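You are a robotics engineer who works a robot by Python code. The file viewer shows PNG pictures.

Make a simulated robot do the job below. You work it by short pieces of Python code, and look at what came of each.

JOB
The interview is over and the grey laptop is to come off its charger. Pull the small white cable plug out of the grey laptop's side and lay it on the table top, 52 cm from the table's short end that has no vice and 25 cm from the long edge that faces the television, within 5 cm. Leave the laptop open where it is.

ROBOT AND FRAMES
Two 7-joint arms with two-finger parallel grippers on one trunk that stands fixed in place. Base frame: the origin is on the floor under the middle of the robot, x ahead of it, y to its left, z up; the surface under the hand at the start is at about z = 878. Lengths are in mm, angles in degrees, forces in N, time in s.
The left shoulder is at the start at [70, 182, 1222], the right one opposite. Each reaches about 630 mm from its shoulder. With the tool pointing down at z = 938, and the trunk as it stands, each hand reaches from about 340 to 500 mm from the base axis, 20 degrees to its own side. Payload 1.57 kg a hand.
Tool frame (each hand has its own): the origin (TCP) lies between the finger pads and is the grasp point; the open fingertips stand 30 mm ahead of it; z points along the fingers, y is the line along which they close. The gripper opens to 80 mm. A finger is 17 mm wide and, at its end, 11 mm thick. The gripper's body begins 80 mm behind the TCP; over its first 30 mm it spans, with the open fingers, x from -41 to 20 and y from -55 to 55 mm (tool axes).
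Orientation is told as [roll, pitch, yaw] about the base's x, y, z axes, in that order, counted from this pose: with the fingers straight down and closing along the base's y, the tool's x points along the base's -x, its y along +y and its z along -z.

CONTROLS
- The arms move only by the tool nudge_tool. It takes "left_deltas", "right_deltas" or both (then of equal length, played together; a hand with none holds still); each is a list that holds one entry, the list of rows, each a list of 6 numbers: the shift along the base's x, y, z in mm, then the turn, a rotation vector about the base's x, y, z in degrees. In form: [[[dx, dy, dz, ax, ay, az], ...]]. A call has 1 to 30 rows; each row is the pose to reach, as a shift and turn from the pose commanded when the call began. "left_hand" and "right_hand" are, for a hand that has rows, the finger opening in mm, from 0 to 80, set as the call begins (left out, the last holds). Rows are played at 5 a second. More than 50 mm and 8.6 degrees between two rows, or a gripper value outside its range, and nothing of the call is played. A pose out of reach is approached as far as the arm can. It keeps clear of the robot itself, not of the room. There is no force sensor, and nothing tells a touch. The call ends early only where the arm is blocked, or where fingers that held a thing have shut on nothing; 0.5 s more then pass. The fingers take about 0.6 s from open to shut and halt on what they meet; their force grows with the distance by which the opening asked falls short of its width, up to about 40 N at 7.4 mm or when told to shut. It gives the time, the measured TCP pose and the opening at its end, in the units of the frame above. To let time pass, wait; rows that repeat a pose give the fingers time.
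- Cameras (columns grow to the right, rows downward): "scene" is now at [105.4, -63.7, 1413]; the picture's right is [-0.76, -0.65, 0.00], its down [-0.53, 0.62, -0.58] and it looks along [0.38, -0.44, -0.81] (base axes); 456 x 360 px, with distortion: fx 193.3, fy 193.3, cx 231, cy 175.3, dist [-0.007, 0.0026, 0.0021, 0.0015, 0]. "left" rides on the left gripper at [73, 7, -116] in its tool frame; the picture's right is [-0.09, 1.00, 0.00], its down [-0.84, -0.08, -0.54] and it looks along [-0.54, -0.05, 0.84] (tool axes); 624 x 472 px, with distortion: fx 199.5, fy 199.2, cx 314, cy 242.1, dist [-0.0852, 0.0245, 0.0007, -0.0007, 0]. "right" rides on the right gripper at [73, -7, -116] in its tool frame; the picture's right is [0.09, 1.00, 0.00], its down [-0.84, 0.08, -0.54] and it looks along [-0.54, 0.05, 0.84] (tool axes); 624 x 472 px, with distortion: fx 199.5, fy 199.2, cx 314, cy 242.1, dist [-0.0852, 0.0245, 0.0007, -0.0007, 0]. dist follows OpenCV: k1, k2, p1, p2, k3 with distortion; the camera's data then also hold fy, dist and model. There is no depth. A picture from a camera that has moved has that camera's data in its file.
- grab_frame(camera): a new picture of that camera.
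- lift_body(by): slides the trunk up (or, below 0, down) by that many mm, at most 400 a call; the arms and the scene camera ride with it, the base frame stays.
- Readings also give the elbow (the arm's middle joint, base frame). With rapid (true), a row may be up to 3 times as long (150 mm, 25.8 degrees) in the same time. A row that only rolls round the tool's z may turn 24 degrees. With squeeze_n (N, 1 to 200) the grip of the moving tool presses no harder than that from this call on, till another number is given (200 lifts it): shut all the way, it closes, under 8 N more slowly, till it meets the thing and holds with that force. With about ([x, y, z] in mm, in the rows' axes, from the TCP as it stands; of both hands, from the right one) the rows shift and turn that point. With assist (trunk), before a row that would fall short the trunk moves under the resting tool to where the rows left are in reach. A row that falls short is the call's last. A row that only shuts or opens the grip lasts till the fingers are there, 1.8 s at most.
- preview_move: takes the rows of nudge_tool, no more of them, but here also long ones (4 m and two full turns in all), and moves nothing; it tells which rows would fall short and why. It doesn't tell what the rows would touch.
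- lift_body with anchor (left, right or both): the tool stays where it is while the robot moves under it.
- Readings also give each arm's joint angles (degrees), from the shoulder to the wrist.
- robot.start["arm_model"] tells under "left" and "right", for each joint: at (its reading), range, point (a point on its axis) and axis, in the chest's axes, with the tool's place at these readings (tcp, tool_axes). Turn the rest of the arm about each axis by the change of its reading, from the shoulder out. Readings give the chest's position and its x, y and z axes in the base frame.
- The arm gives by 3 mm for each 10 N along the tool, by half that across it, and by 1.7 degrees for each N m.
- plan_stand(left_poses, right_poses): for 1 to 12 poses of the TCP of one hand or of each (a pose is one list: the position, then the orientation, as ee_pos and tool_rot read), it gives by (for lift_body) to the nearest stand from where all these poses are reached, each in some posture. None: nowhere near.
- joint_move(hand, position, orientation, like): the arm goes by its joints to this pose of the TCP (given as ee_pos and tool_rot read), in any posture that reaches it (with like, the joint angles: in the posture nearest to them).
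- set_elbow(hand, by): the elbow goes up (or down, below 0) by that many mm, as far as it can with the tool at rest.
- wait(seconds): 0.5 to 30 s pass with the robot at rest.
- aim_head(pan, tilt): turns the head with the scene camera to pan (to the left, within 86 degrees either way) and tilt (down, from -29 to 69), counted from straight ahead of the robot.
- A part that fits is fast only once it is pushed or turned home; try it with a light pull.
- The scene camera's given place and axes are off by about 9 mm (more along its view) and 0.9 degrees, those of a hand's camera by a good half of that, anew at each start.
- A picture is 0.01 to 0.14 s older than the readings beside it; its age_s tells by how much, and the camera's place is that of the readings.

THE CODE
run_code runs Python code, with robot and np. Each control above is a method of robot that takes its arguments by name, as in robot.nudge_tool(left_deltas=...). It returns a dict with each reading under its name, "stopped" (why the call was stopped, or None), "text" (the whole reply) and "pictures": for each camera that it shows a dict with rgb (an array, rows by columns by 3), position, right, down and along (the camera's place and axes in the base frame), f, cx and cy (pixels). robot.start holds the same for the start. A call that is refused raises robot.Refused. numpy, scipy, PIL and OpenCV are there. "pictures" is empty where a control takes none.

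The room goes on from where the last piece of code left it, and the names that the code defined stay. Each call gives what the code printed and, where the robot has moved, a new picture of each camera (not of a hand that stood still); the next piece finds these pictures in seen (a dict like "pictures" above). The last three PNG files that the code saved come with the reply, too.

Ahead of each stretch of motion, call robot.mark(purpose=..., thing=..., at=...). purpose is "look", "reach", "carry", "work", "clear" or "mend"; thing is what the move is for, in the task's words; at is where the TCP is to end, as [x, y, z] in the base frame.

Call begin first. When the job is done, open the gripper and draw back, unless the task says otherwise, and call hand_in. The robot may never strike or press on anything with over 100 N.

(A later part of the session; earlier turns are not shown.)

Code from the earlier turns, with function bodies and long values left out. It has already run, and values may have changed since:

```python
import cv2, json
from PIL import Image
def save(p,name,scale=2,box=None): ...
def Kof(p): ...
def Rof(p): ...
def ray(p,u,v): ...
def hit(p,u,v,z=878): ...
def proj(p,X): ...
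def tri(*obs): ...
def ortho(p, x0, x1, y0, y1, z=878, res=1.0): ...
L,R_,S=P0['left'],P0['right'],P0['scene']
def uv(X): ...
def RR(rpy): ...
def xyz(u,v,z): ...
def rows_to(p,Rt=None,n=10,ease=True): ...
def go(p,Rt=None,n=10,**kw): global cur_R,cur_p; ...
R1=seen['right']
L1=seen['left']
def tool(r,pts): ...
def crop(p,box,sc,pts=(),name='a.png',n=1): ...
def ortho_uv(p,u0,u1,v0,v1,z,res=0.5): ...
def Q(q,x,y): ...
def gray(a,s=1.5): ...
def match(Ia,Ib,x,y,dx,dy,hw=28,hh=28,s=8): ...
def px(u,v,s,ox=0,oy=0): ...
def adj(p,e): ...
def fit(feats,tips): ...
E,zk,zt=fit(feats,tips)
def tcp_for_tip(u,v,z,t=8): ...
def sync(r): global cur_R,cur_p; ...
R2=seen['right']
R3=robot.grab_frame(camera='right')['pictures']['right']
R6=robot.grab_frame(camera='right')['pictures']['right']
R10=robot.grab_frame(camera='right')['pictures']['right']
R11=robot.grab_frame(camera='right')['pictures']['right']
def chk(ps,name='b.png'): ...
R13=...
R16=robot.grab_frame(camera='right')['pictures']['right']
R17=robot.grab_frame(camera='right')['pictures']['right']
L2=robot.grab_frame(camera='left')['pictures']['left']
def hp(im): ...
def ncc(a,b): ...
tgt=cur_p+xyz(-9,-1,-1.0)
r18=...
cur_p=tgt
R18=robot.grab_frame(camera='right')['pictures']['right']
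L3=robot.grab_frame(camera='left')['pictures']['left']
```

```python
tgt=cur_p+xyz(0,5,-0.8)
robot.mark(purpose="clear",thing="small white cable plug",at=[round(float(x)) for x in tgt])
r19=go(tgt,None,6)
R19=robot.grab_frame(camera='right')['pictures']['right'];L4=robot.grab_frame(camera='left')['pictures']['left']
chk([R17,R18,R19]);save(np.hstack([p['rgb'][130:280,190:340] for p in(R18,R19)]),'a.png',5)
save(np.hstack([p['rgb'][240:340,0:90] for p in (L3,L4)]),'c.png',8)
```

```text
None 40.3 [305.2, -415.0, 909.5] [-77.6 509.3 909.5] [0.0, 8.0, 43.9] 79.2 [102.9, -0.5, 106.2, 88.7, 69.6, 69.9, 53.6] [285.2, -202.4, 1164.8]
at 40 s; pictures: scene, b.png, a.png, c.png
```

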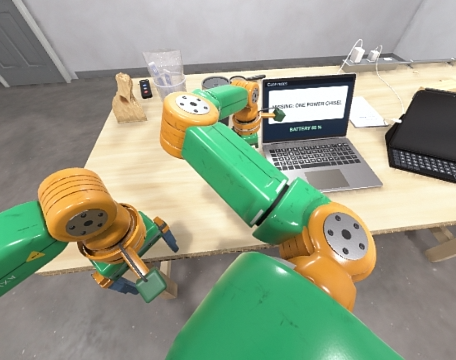

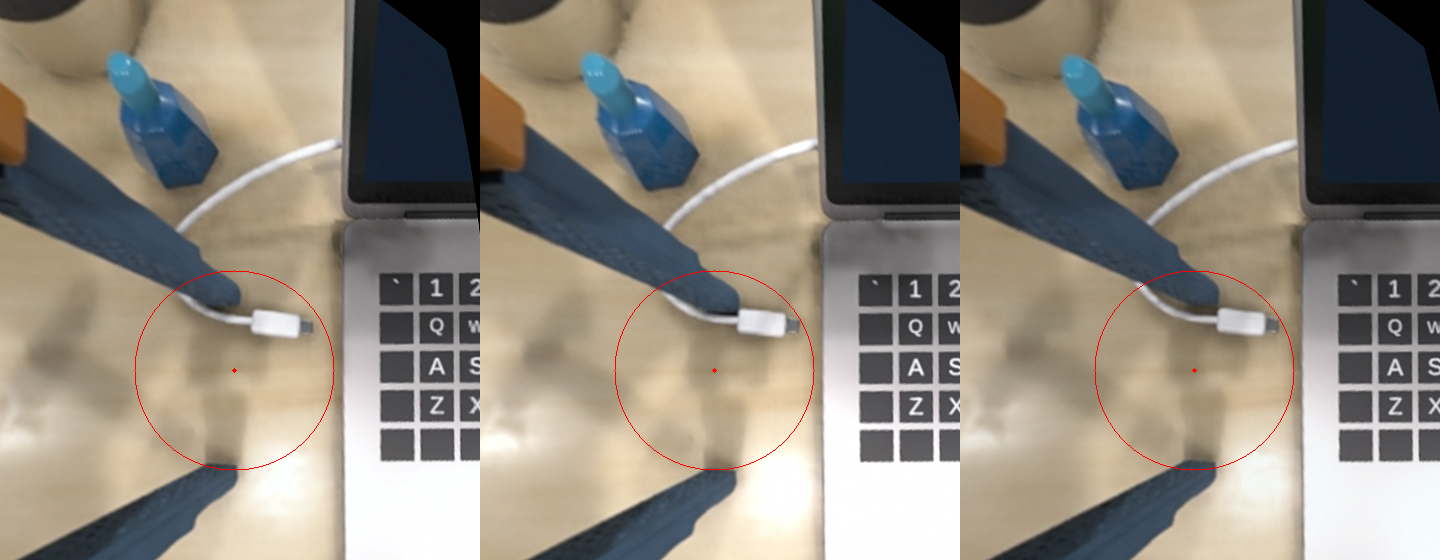

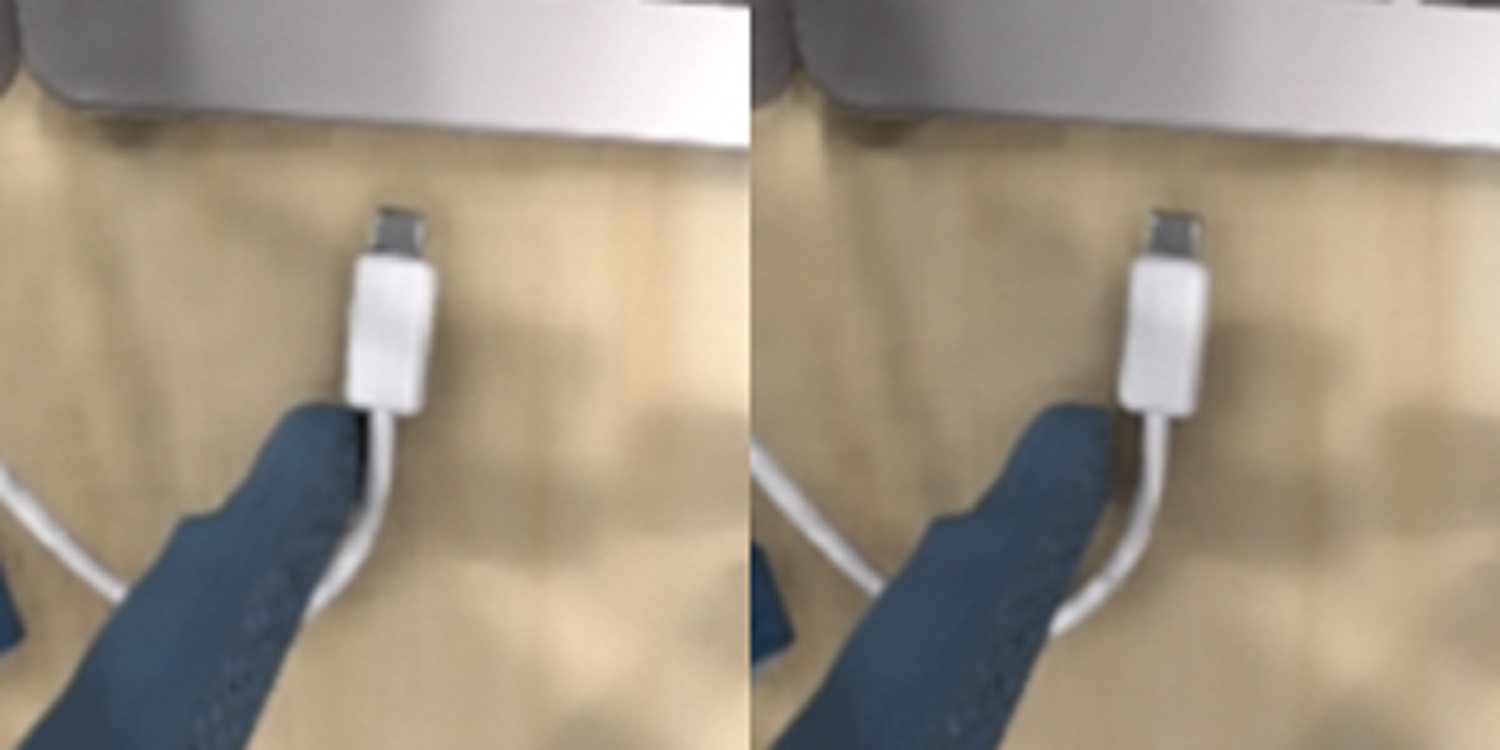

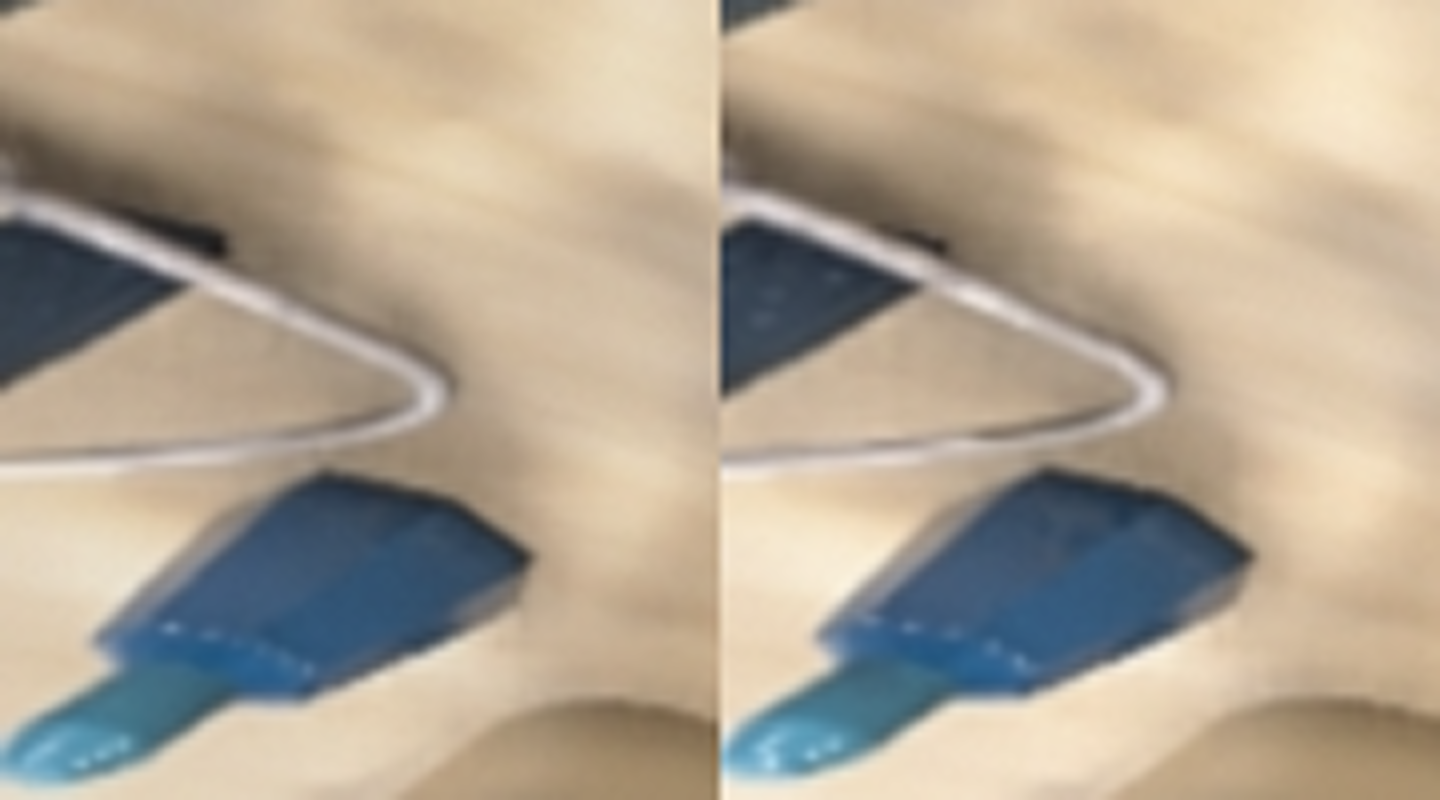

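```python
robot.wait(seconds=6)
R20=robot.grab_frame(camera='right')['pictures']['right']
def plugc(p):
    im=ortho_uv(adj(p,E['r']),-125,-70,520,560,883,0.25)[0].astype('f4')
    m=((im[...,2]>0.93*im[...,0])&(im.mean(2)>160)).astype('u1')
    m=cv2.morphologyEx(m,cv2.MORPH_OPEN,np.ones((25,25),'u1'));y,x=np.nonzero(m)
    c=np.array([-70-x.mean()*.25,560-y.mean()*.25]);return c.round(1),round(float(np.linalg.norm(c-[-77,515])),1)
print(plugc(R18),plugc(R19),plugc(R20))
save(np.hstack([p['rgb'][130:280,190:340] for p in(R19,R20)]),'a.png',5)
```

```text
(array([-101.1,  538.5]), 33.7) (array([-100.9,  538.8]), 33.7) (array([-100.9,  537.9]), 33.1)
at 46 s; pictures: scene, a.png
```

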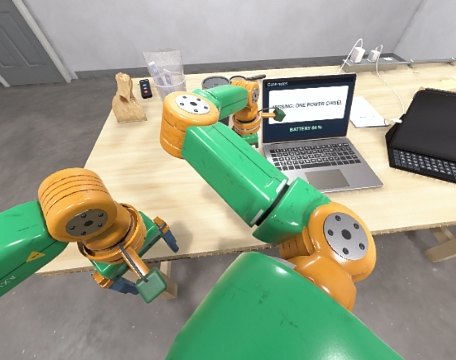

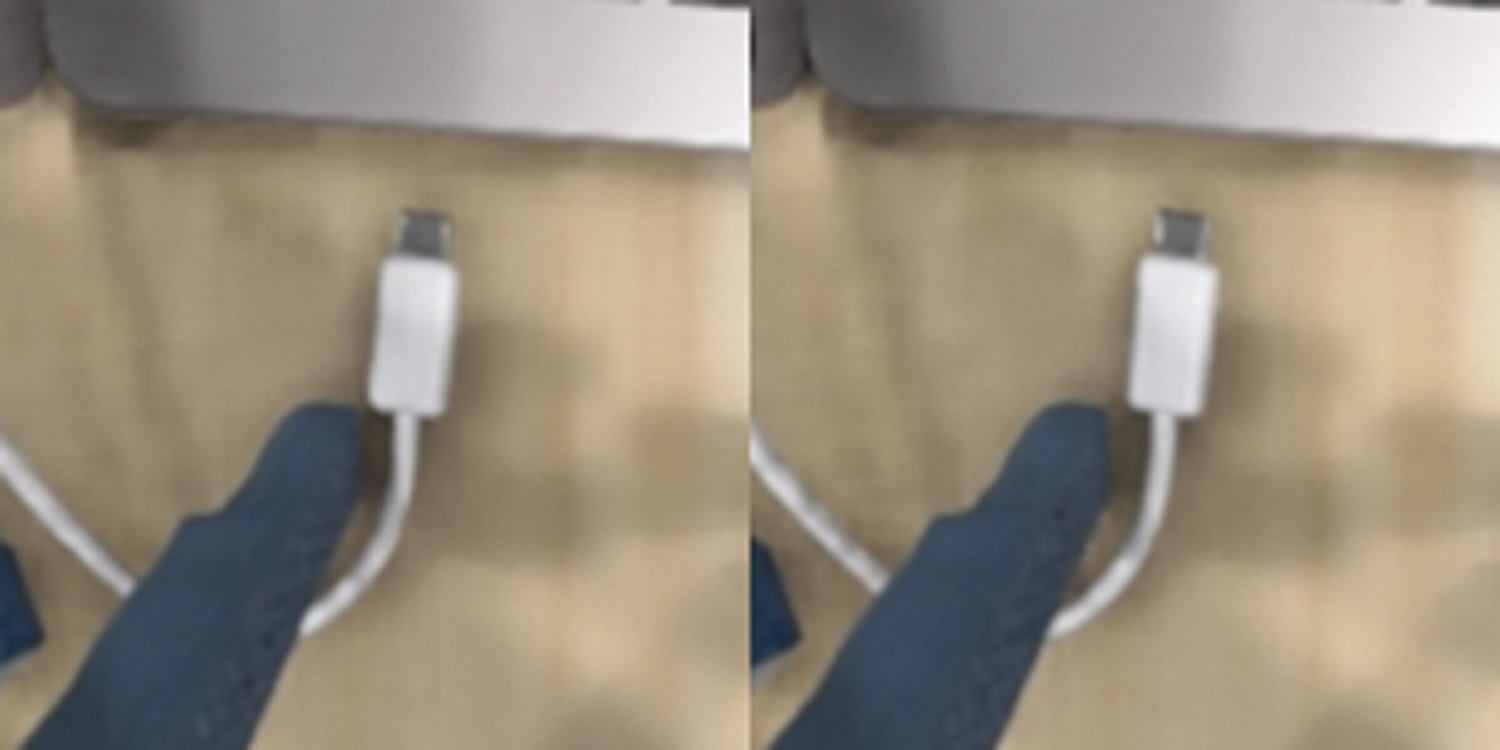

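```python
way=[(0,0.5,3),(0,1,9),(0,1,18),(1,0,32),(5,-8,50),(11,-23,70),(18,-42,88),(23,-60,100),(25,-70,105)]
rows=[[float(x) for x in np.r_[xyz(*w_),0,0,0]] for w_ in way]
tgt=cur_p+np.array(rows[-1][:3])
t=robot.preview_move(right_deltas=[rows])['text'];print(t)
if 'every row' in t:
    robot.mark(purpose="clear",thing="small white cable plug",at=[round(float(x)) for x in tgt])
    r21=robot.nudge_tool(right_deltas=[rows]);print(r21['stopped'],r21['right_ee_pos']);cur_p=tgt
    R21=robot.grab_frame(camera='right')['pictures']['right'];print(plugc(R21))
    L5=robot.grab_frame(camera='left')['pictures']['left']
    chk([R20,R21]);crop(R21,(180,110,300,230),9)
    save(np.hstack([p['rgb'][240:340,0:90] for p in (L4,L5)]),'c.png',8)
```

```text
every row is in reach
None [274.0, -349.2, 1011.3]
(array([-99.5, 538.9]), 32.8)
at 49 s; pictures: scene, right, b.png, a.png, c.png
```

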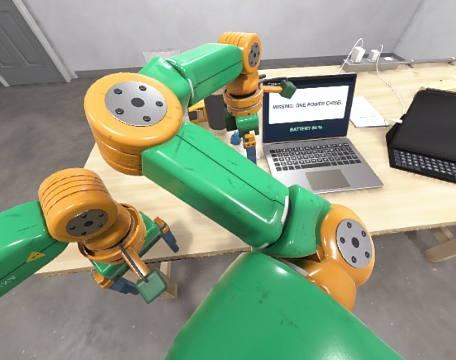

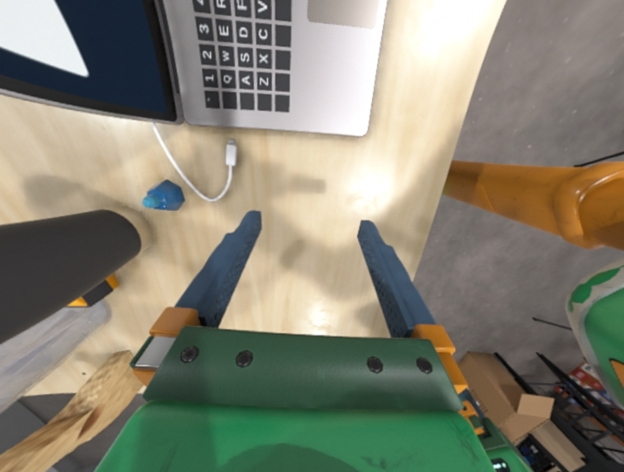

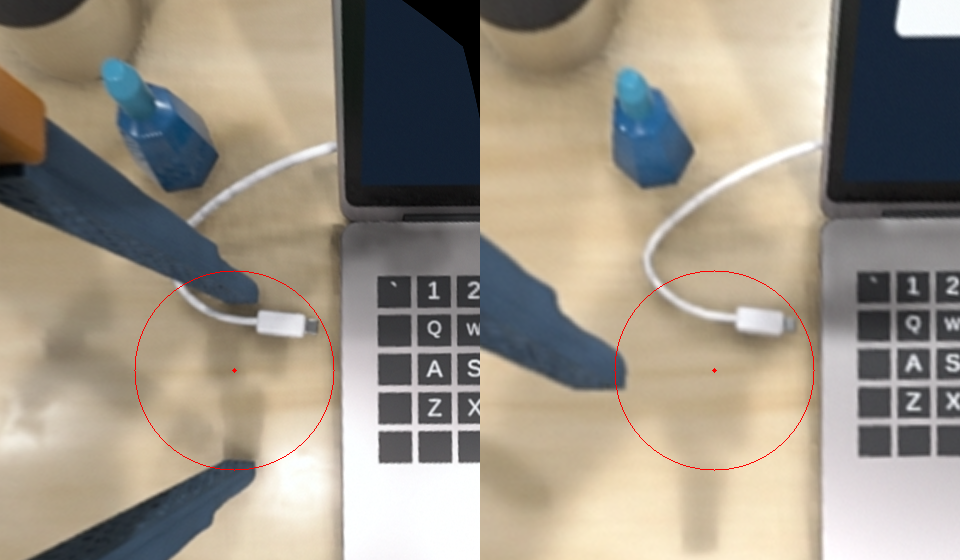

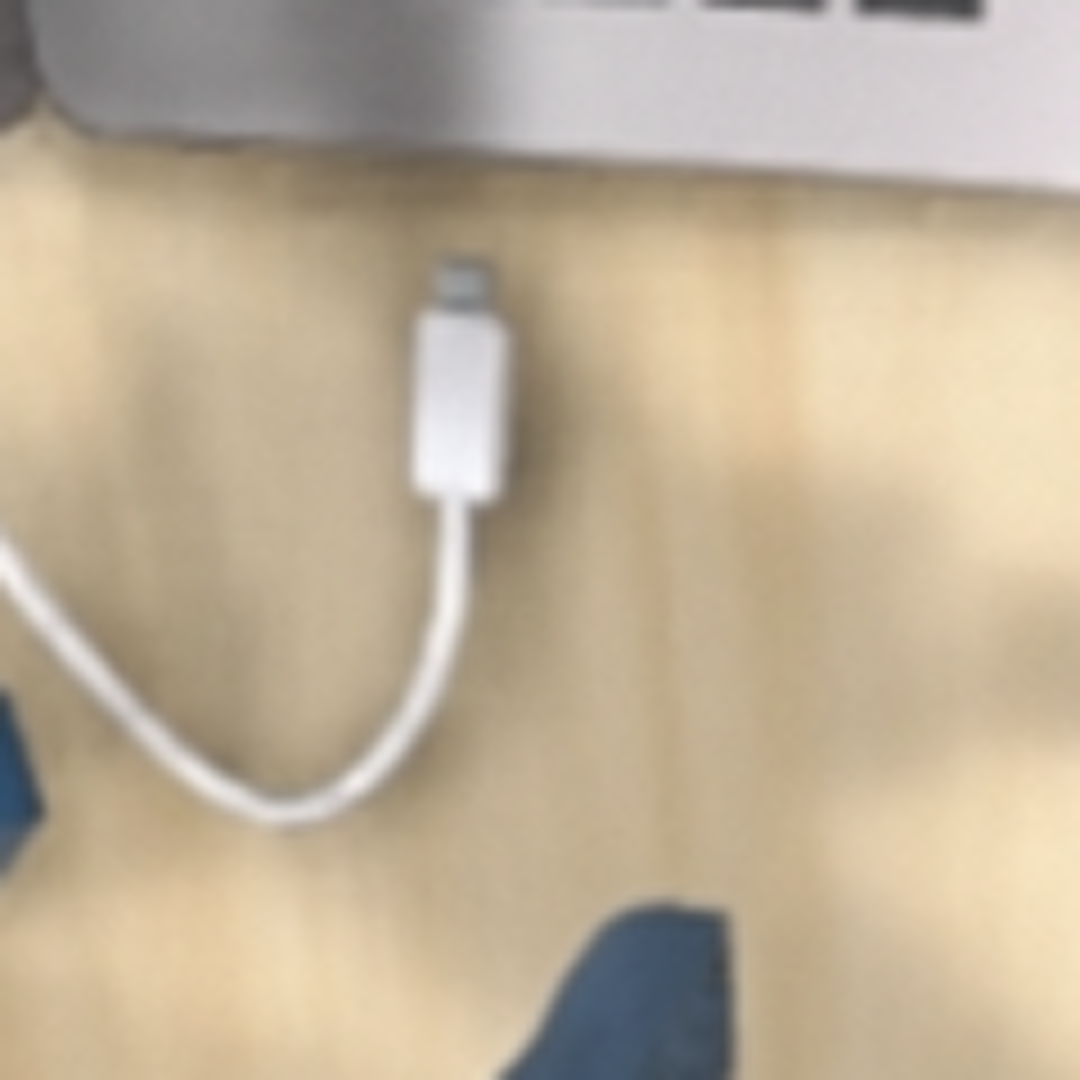

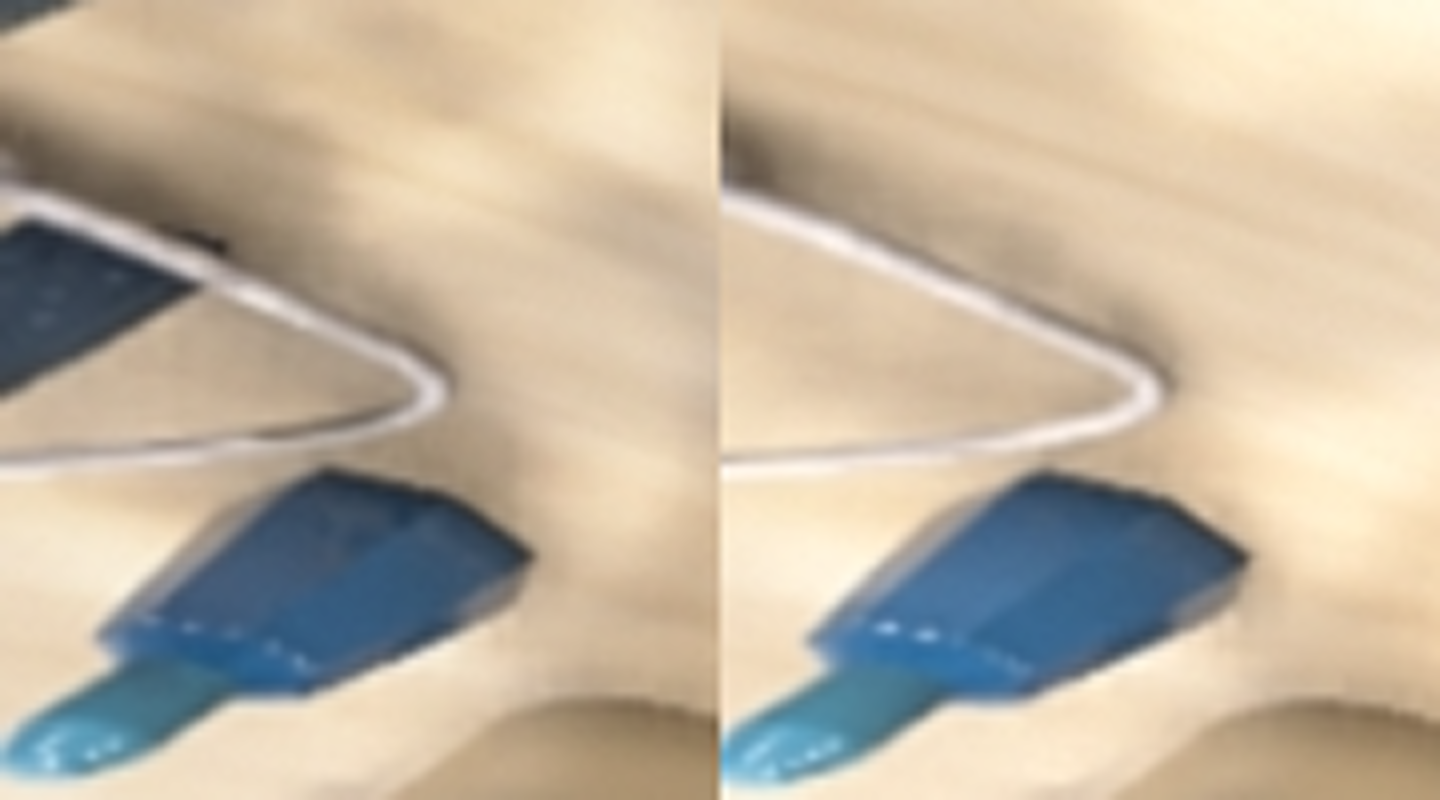

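```python
robot.wait(seconds=4)
R22=robot.grab_frame(camera='right')['pictures']['right'];print(plugc(R22))
S6=robot.grab_frame(camera='scene')['pictures']['scene'];L6=robot.grab_frame(camera='left')['pictures']['left']
save(S6,'a.png',3)
Image.fromarray(np.vstack([np.hstack([ortho_uv(adj(p,E[c]),-140,-20,500,660,z,0.33)[0] for z in(876,879,882,885)]) for p,c in((R22,'r'),(L6,'l'))])).save('b.png')
```

```text
(array([-100.8,  538.1]), 33.2)
at 53 s; pictures: scene, a.png, b.png
```

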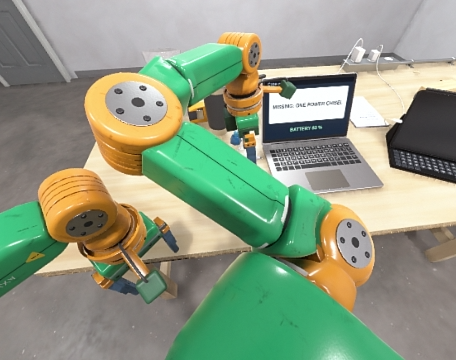

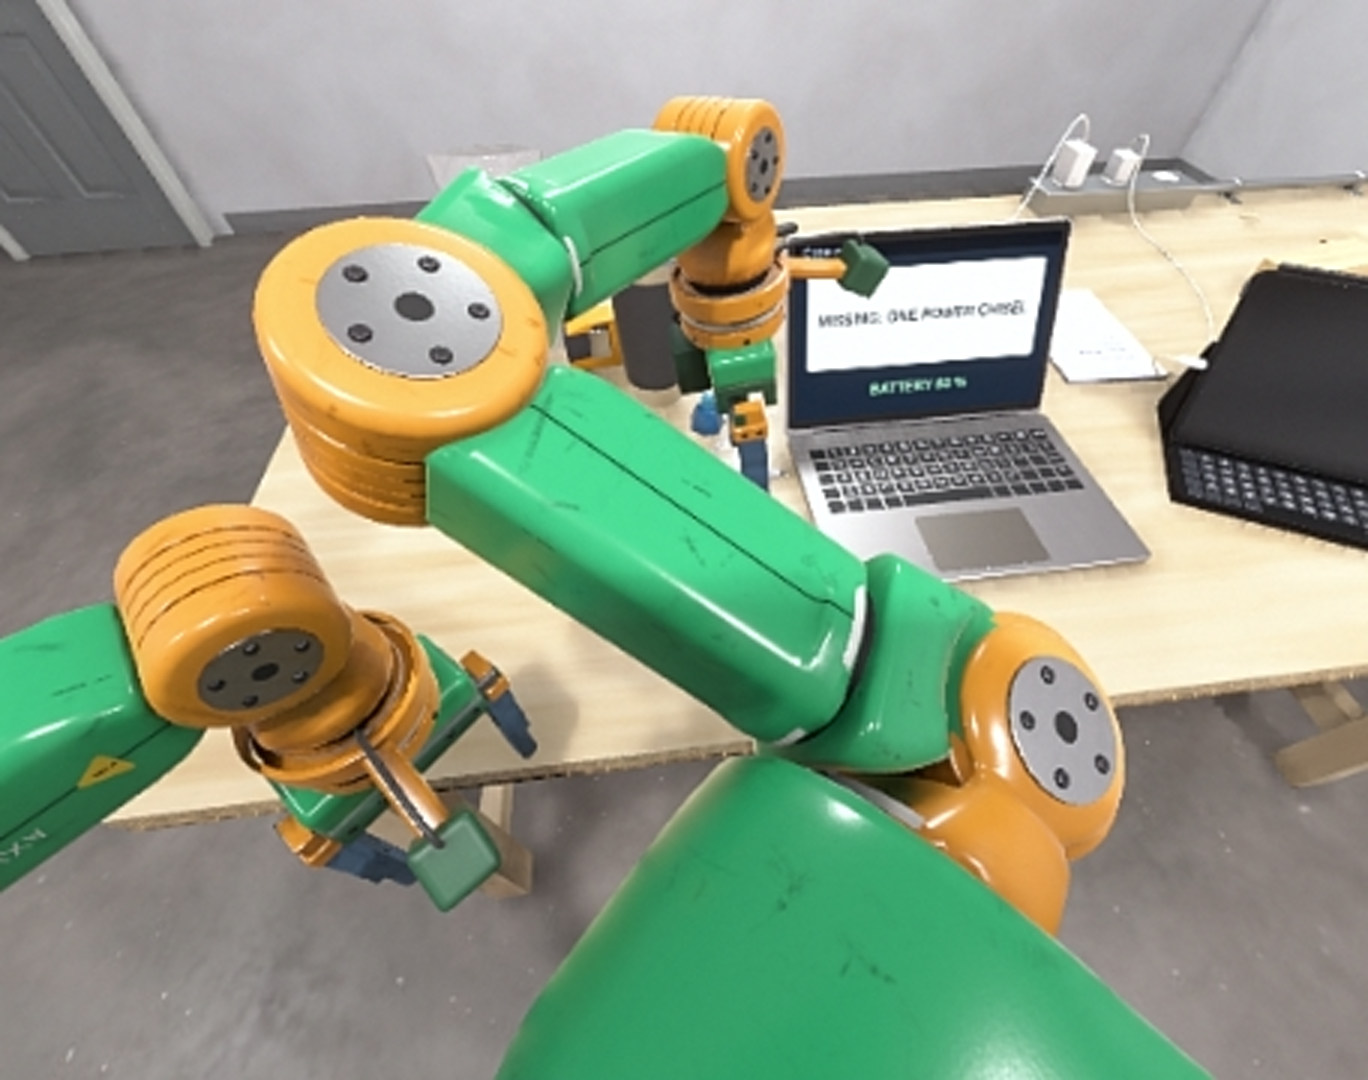

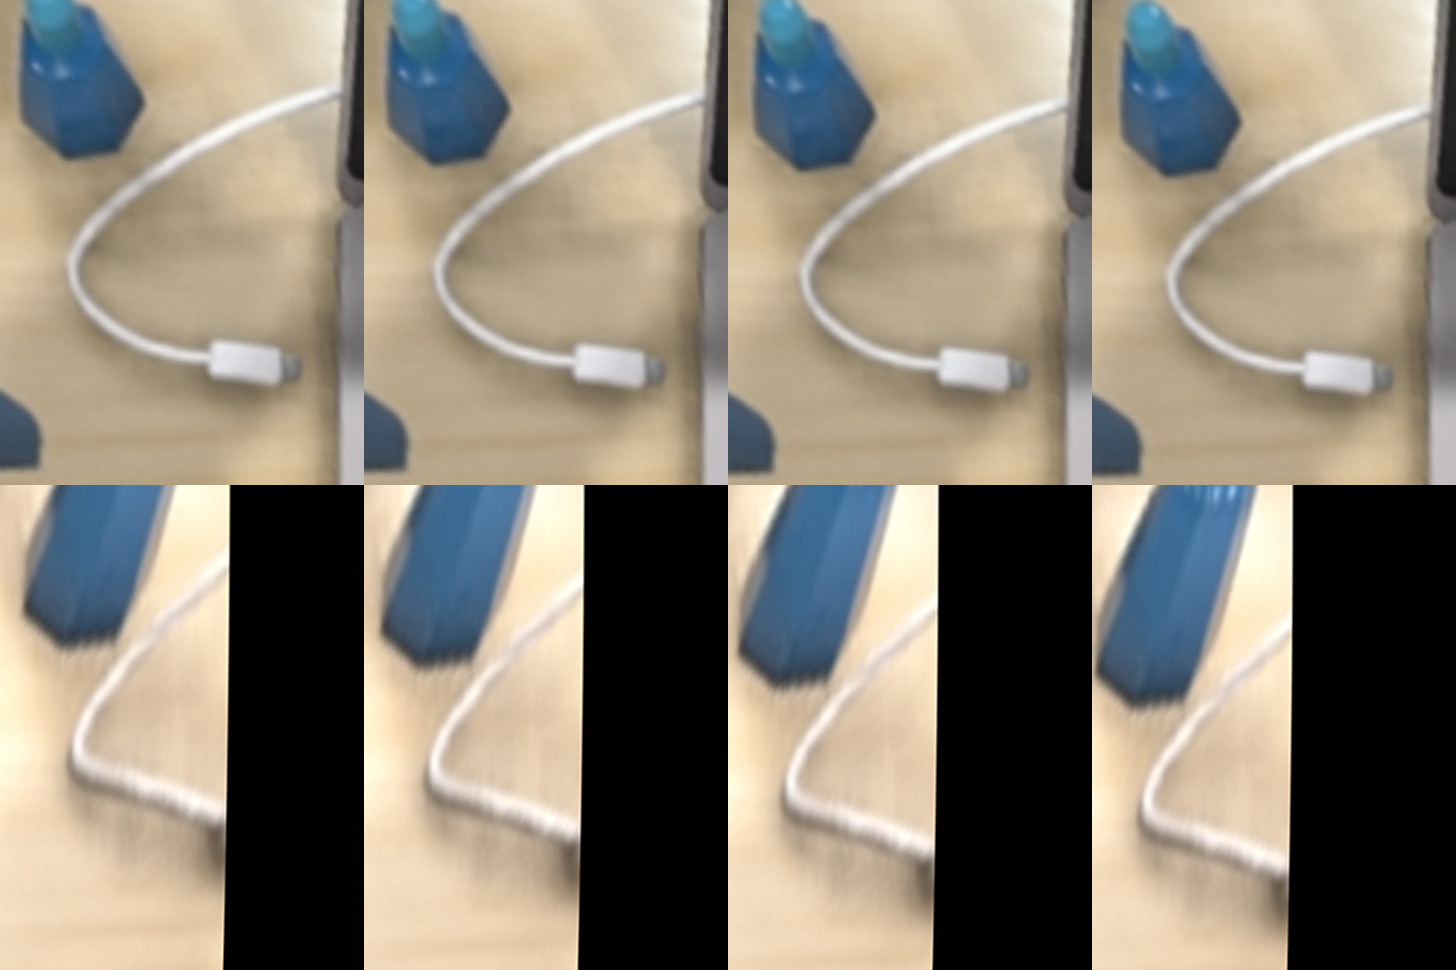

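```python
def near_leg(p,c,z,us,v0=528,v1=566):
    out=[]
    for u in us:
        im=ortho_uv(adj(p,E[c]),u-1.5,u+1.5,v0,v1,z,0.25)[0].astype('f4')
        s=(im[...,2]/(im[...,0]+1)*im[...,2]).mean(1);s=np.clip(s-(0.5*s.max()+0.5*np.median(s)),0,None)
        out.append(v1-0.25*(s*np.arange(len(s))).sum()/max(s.sum(),1e-6))
    return np.array(out)
us=np.arange(-58,-87,-4.);zs=np.arange(878,888,1.)
Dv=np.array([near_leg(L6,'l',z,us)-near_leg(R22,'r',z,us) for z in zs])
for i,u in enumerate(us):
    k=np.polyfit(zs[:7],Dv[:7,i],1);print(u,round(-k[1]/k[0]-875.6,1))
save(S6,'a.png',14,(230,130,285,175))
```

```text
-58.0 7.1
-62.0 7.6
-66.0 8.4
-70.0 8.5
-74.0 8.1
-78.0 7.8
-82.0 7.6
-86.0 7.4
at 53 s; pictures: a.png
```

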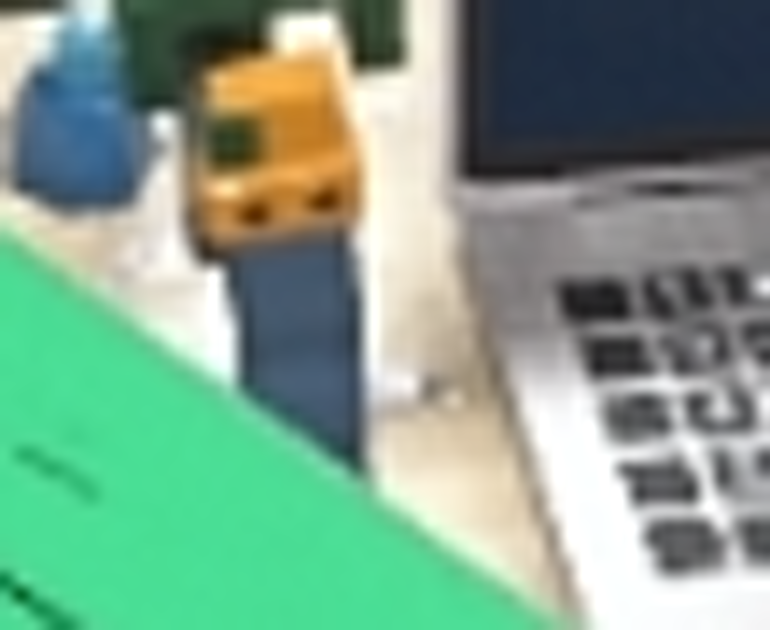

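```python
def base_edge(p,c,z):
    im=ortho_uv(adj(p,E[c]),-56,-46,580,630,z,0.25)[0].astype('f4')[...,0].mean(1)
    th=0.5*(im.min()+im[-30:].mean());i=np.nonzero(im<th)[0].max();return 630-0.25*i
for nm,pl,pr,du,dv in (('start',L,R_,-30.5,31),('start/R1',L,R1,-30.5,31),('L1',L1,R1,-30.5,31),('now',L6,R22,0,0),('now2',L5,R21,0,0)):
    zz=np.arange(873,880.);k=np.polyfit(zz,[base_edge(pl,'l',z)-base_edge(pr if pr is not R1 else R_,'r',z) for z in zz],1);z0=-k[1]/k[0]
    us=np.arange(-58,-87,-4.)+du;zs=np.arange(879,886,1.)
    Dv=np.array([near_leg(pl,'l',z,us,528+dv,566+dv)-near_leg(pr,'r',z,us,528+dv,566+dv) for z in zs])
    print(nm,round(z0,1),[round(float(-k[1]/k[0]-z0),1) for k in np.polyfit(zs,Dv,1).T])
Image.fromarray(np.vstack([np.hstack([ortho_uv(adj(p,E[c]),-170,-30,530,660,z,0.33)[0] for z in(876,880,884)]) for p,c in((R_,'r'),(L,'l'),(L1,'l'))])).save('b.png')
save(np.hstack([R2['rgb'][195:245,290:335],R11['rgb'][192:242,291:336],R16['rgb'][162:212,253:298],R20['rgb'][167:217,251:296],R22['rgb'][130:180,209:254]]),'a.png',8)
```

```text
start 875.5 [6.2, 6.6, 6.6, 7.2, 7.6, 7.4, 7.4, 7.4]
start/R1 875.5 [6.3, 7.0, 7.3, 7.8, 8.2, 7.9, 7.9, 7.9]
L1 874.1 [8.0, 3.5, 176.0, 277.8, 430.5, 1008.3, 2569.1, 8234.4]
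now 875.4 [7.4, 7.9, 8.6, 8.7, 8.4, 8.1, 7.9, 2.2]
now2 873.6 [9.1, 9.6, 10.0, 9.9, 9.8, 9.4, 9.2, 4.2]
at 53 s; pictures: b.png, a.png
```

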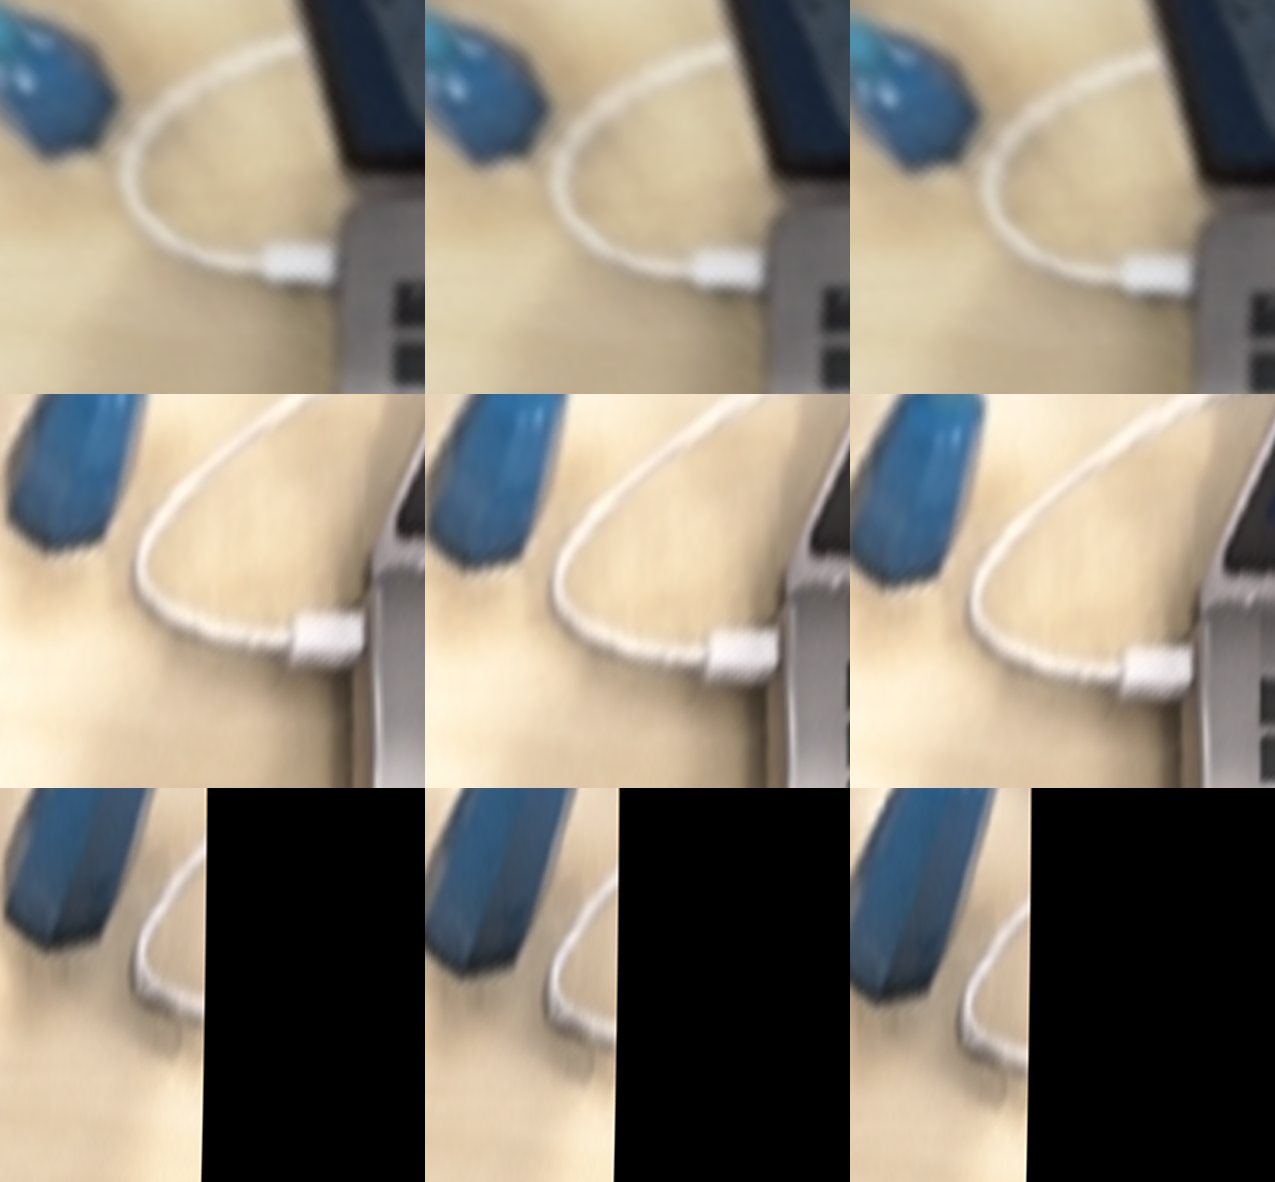

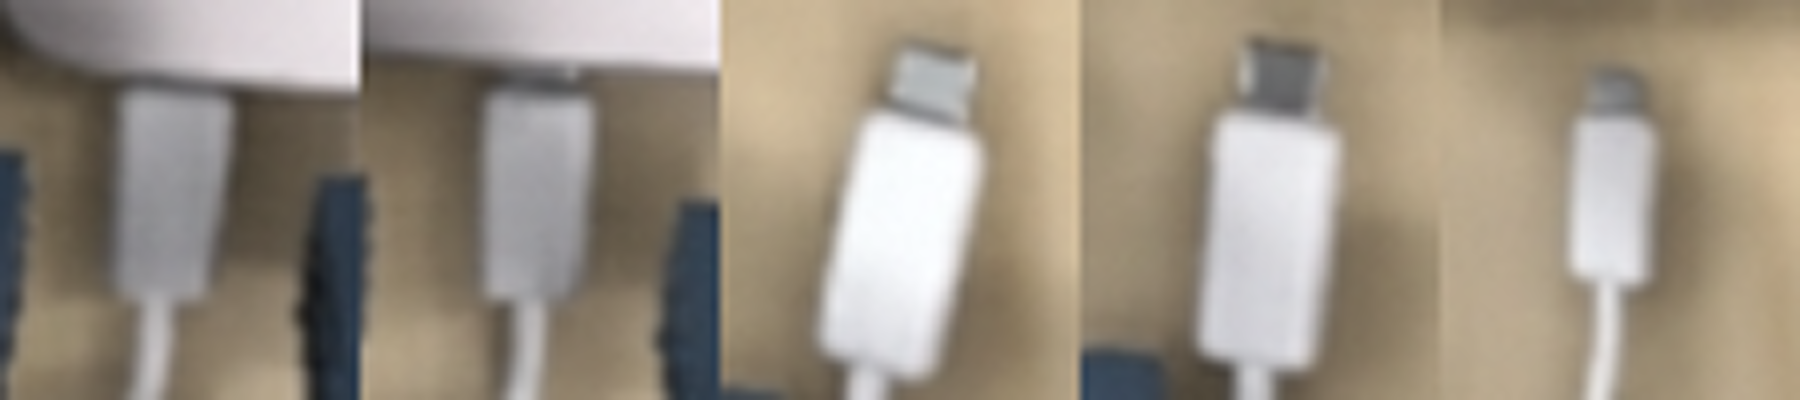

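```python
robot.mark(purpose="look",thing="small white cable plug",at=[274,-50,962])
r=robot.nudge_tool(left_deltas=[[[0,0,0,-3.5,0,0],[0,0,0,-7,0,0]]]);print(r['stopped'],r['left_ee_pos'],r['left_tool_rot'])
Ls=[robot.grab_frame(camera='left')['pictures']['left'] for _ in range(4)]
L7=dict(Ls[-1]);L7['rgb']=np.mean([p['rgb'] for p in Ls[1:]],0).astype('u1')
R23=robot.grab_frame(camera='right')['pictures']['right'];print(plugc(R23))
q=proj(adj(L7,E['l']),xyz(-100,538,881))[0];print(q)
x0=max(0,int(q[0])-40);y0=int(q[1])-35
crop(L7,(x0,y0,x0+115,y0+100),12)
Image.fromarray(np.vstack([np.hstack([ortho_uv(adj(p,E[c]),-140,-20,500,660,z,0.33)[0] for z in(876,879,882,885)]) for p,c in((R23,'r'),(L7,'l'))])).save('b.png')
```

```text
None [273.9, -48.9, 963.3] [-6.7, 0.1, 0.0]
(array([-100.8,  538.1]), 33.2)
[ 51.69290995 237.21938012]
at 54 s; pictures: scene, left, a.png, b.png
```

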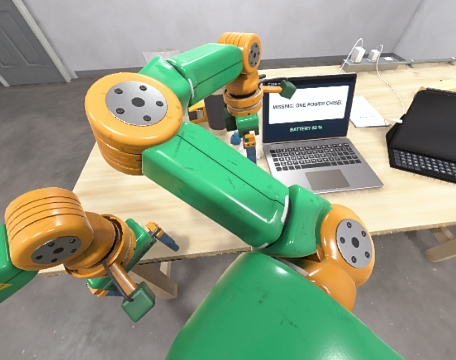

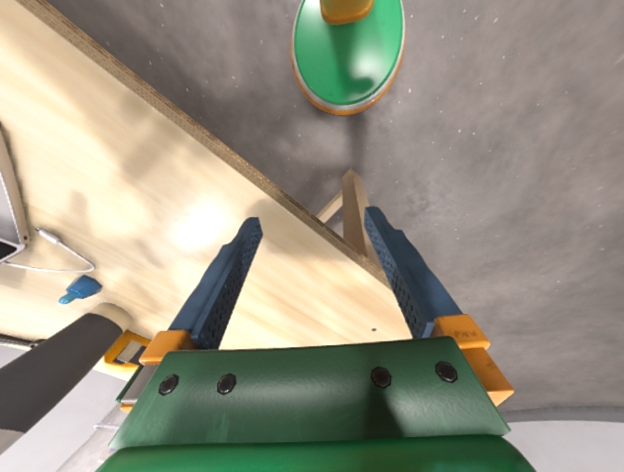

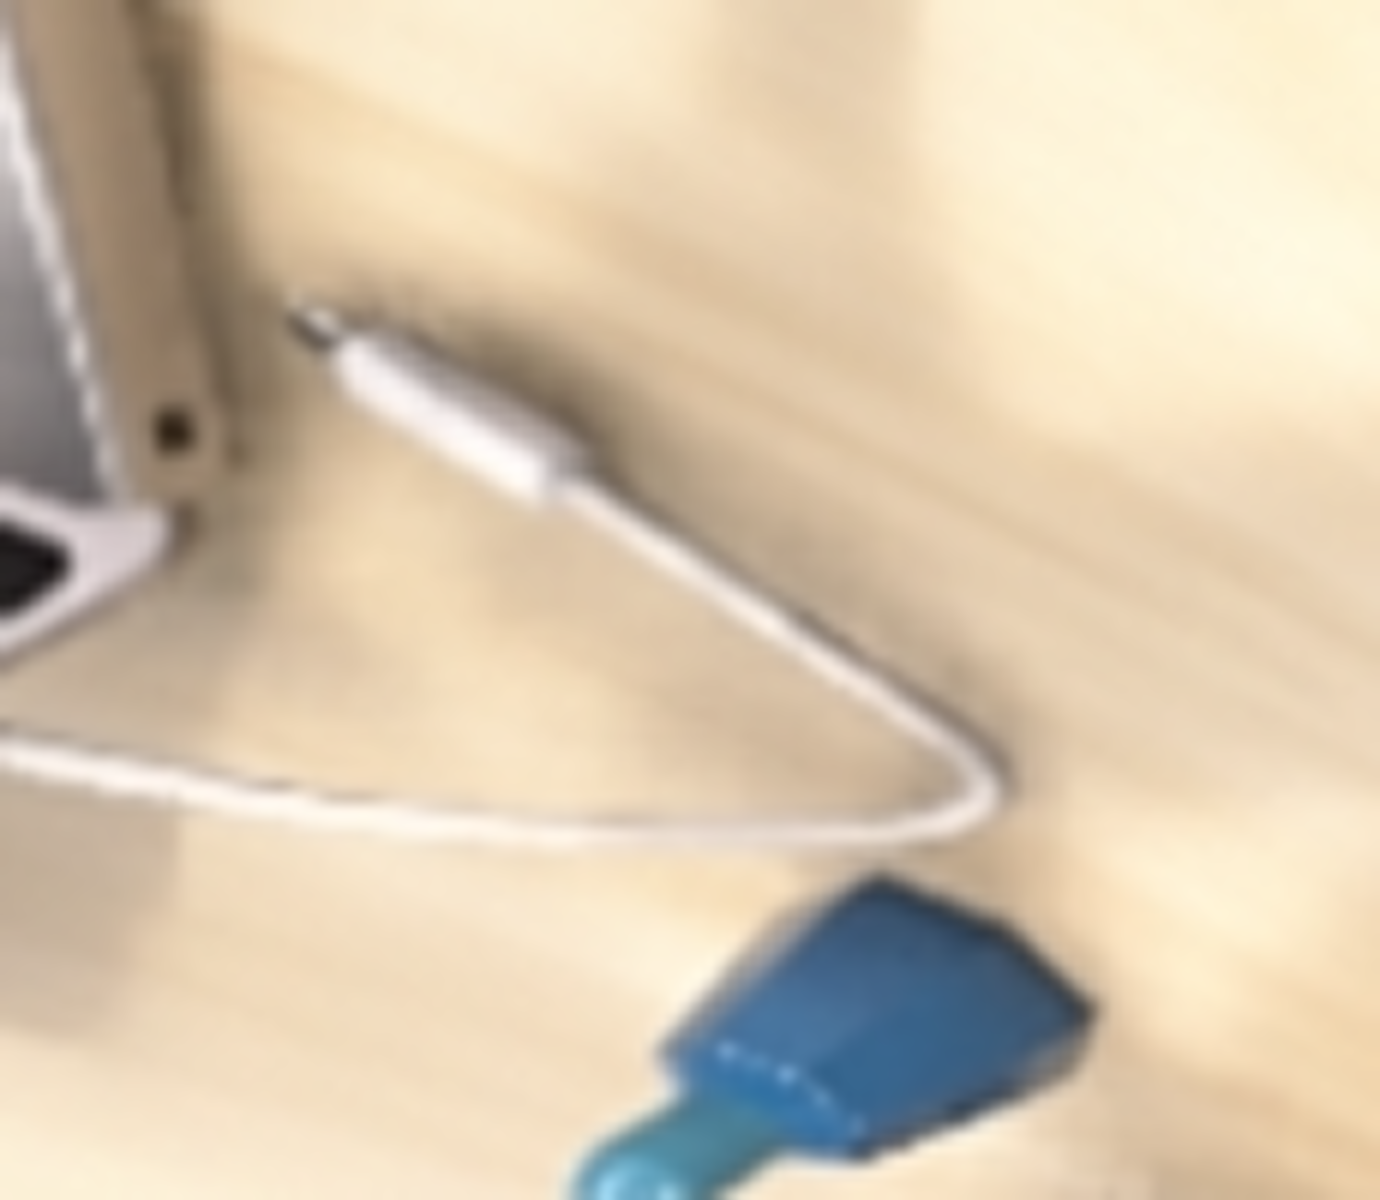

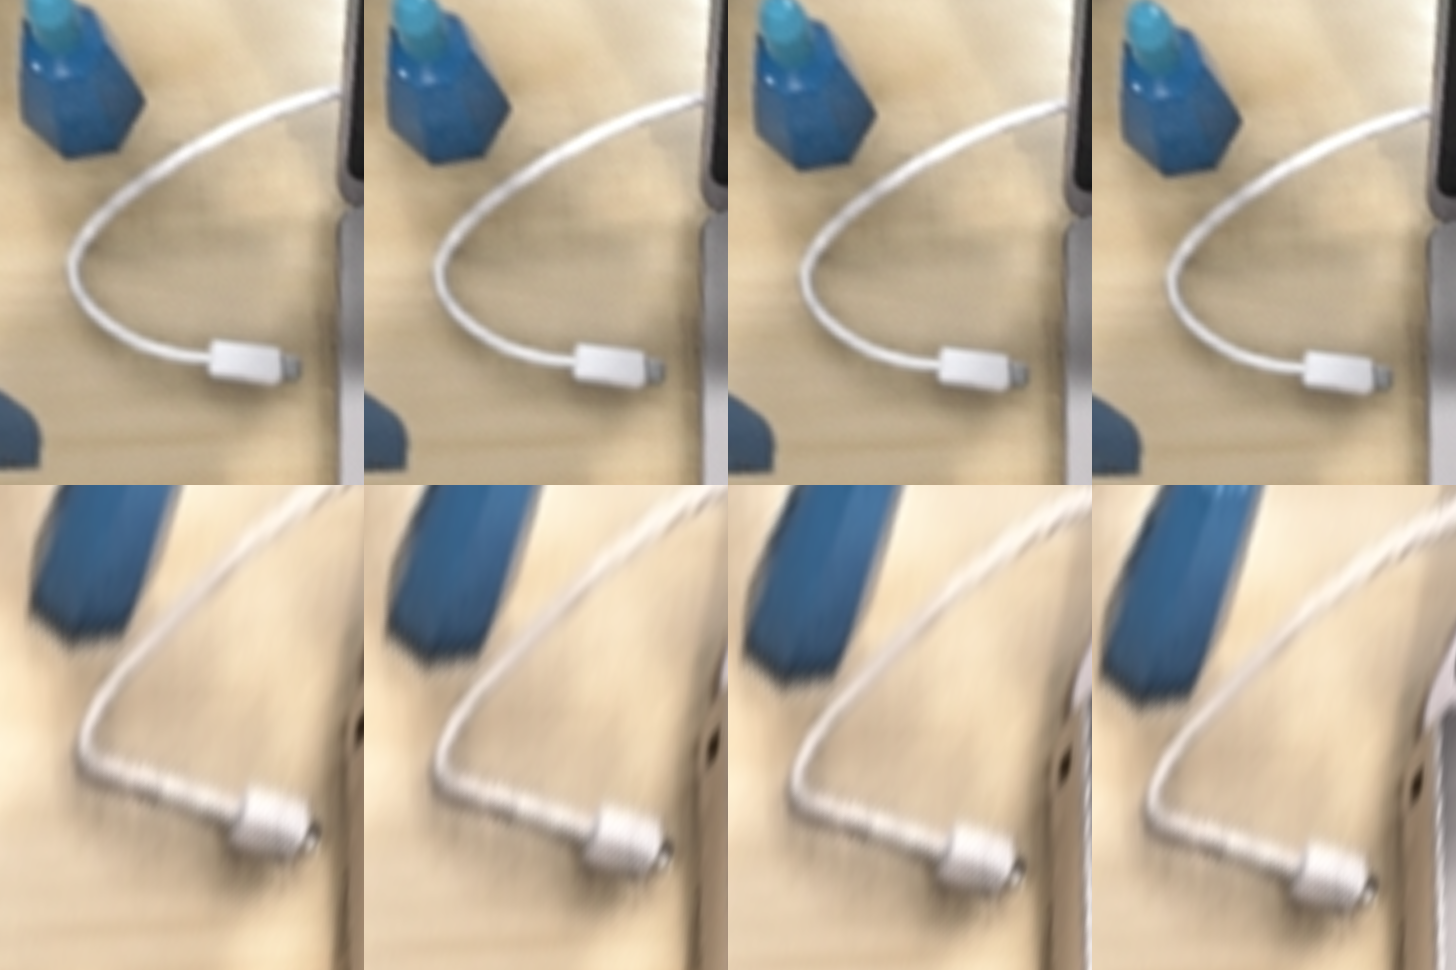

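Request:
hand_in()

```text
Handed in.
```

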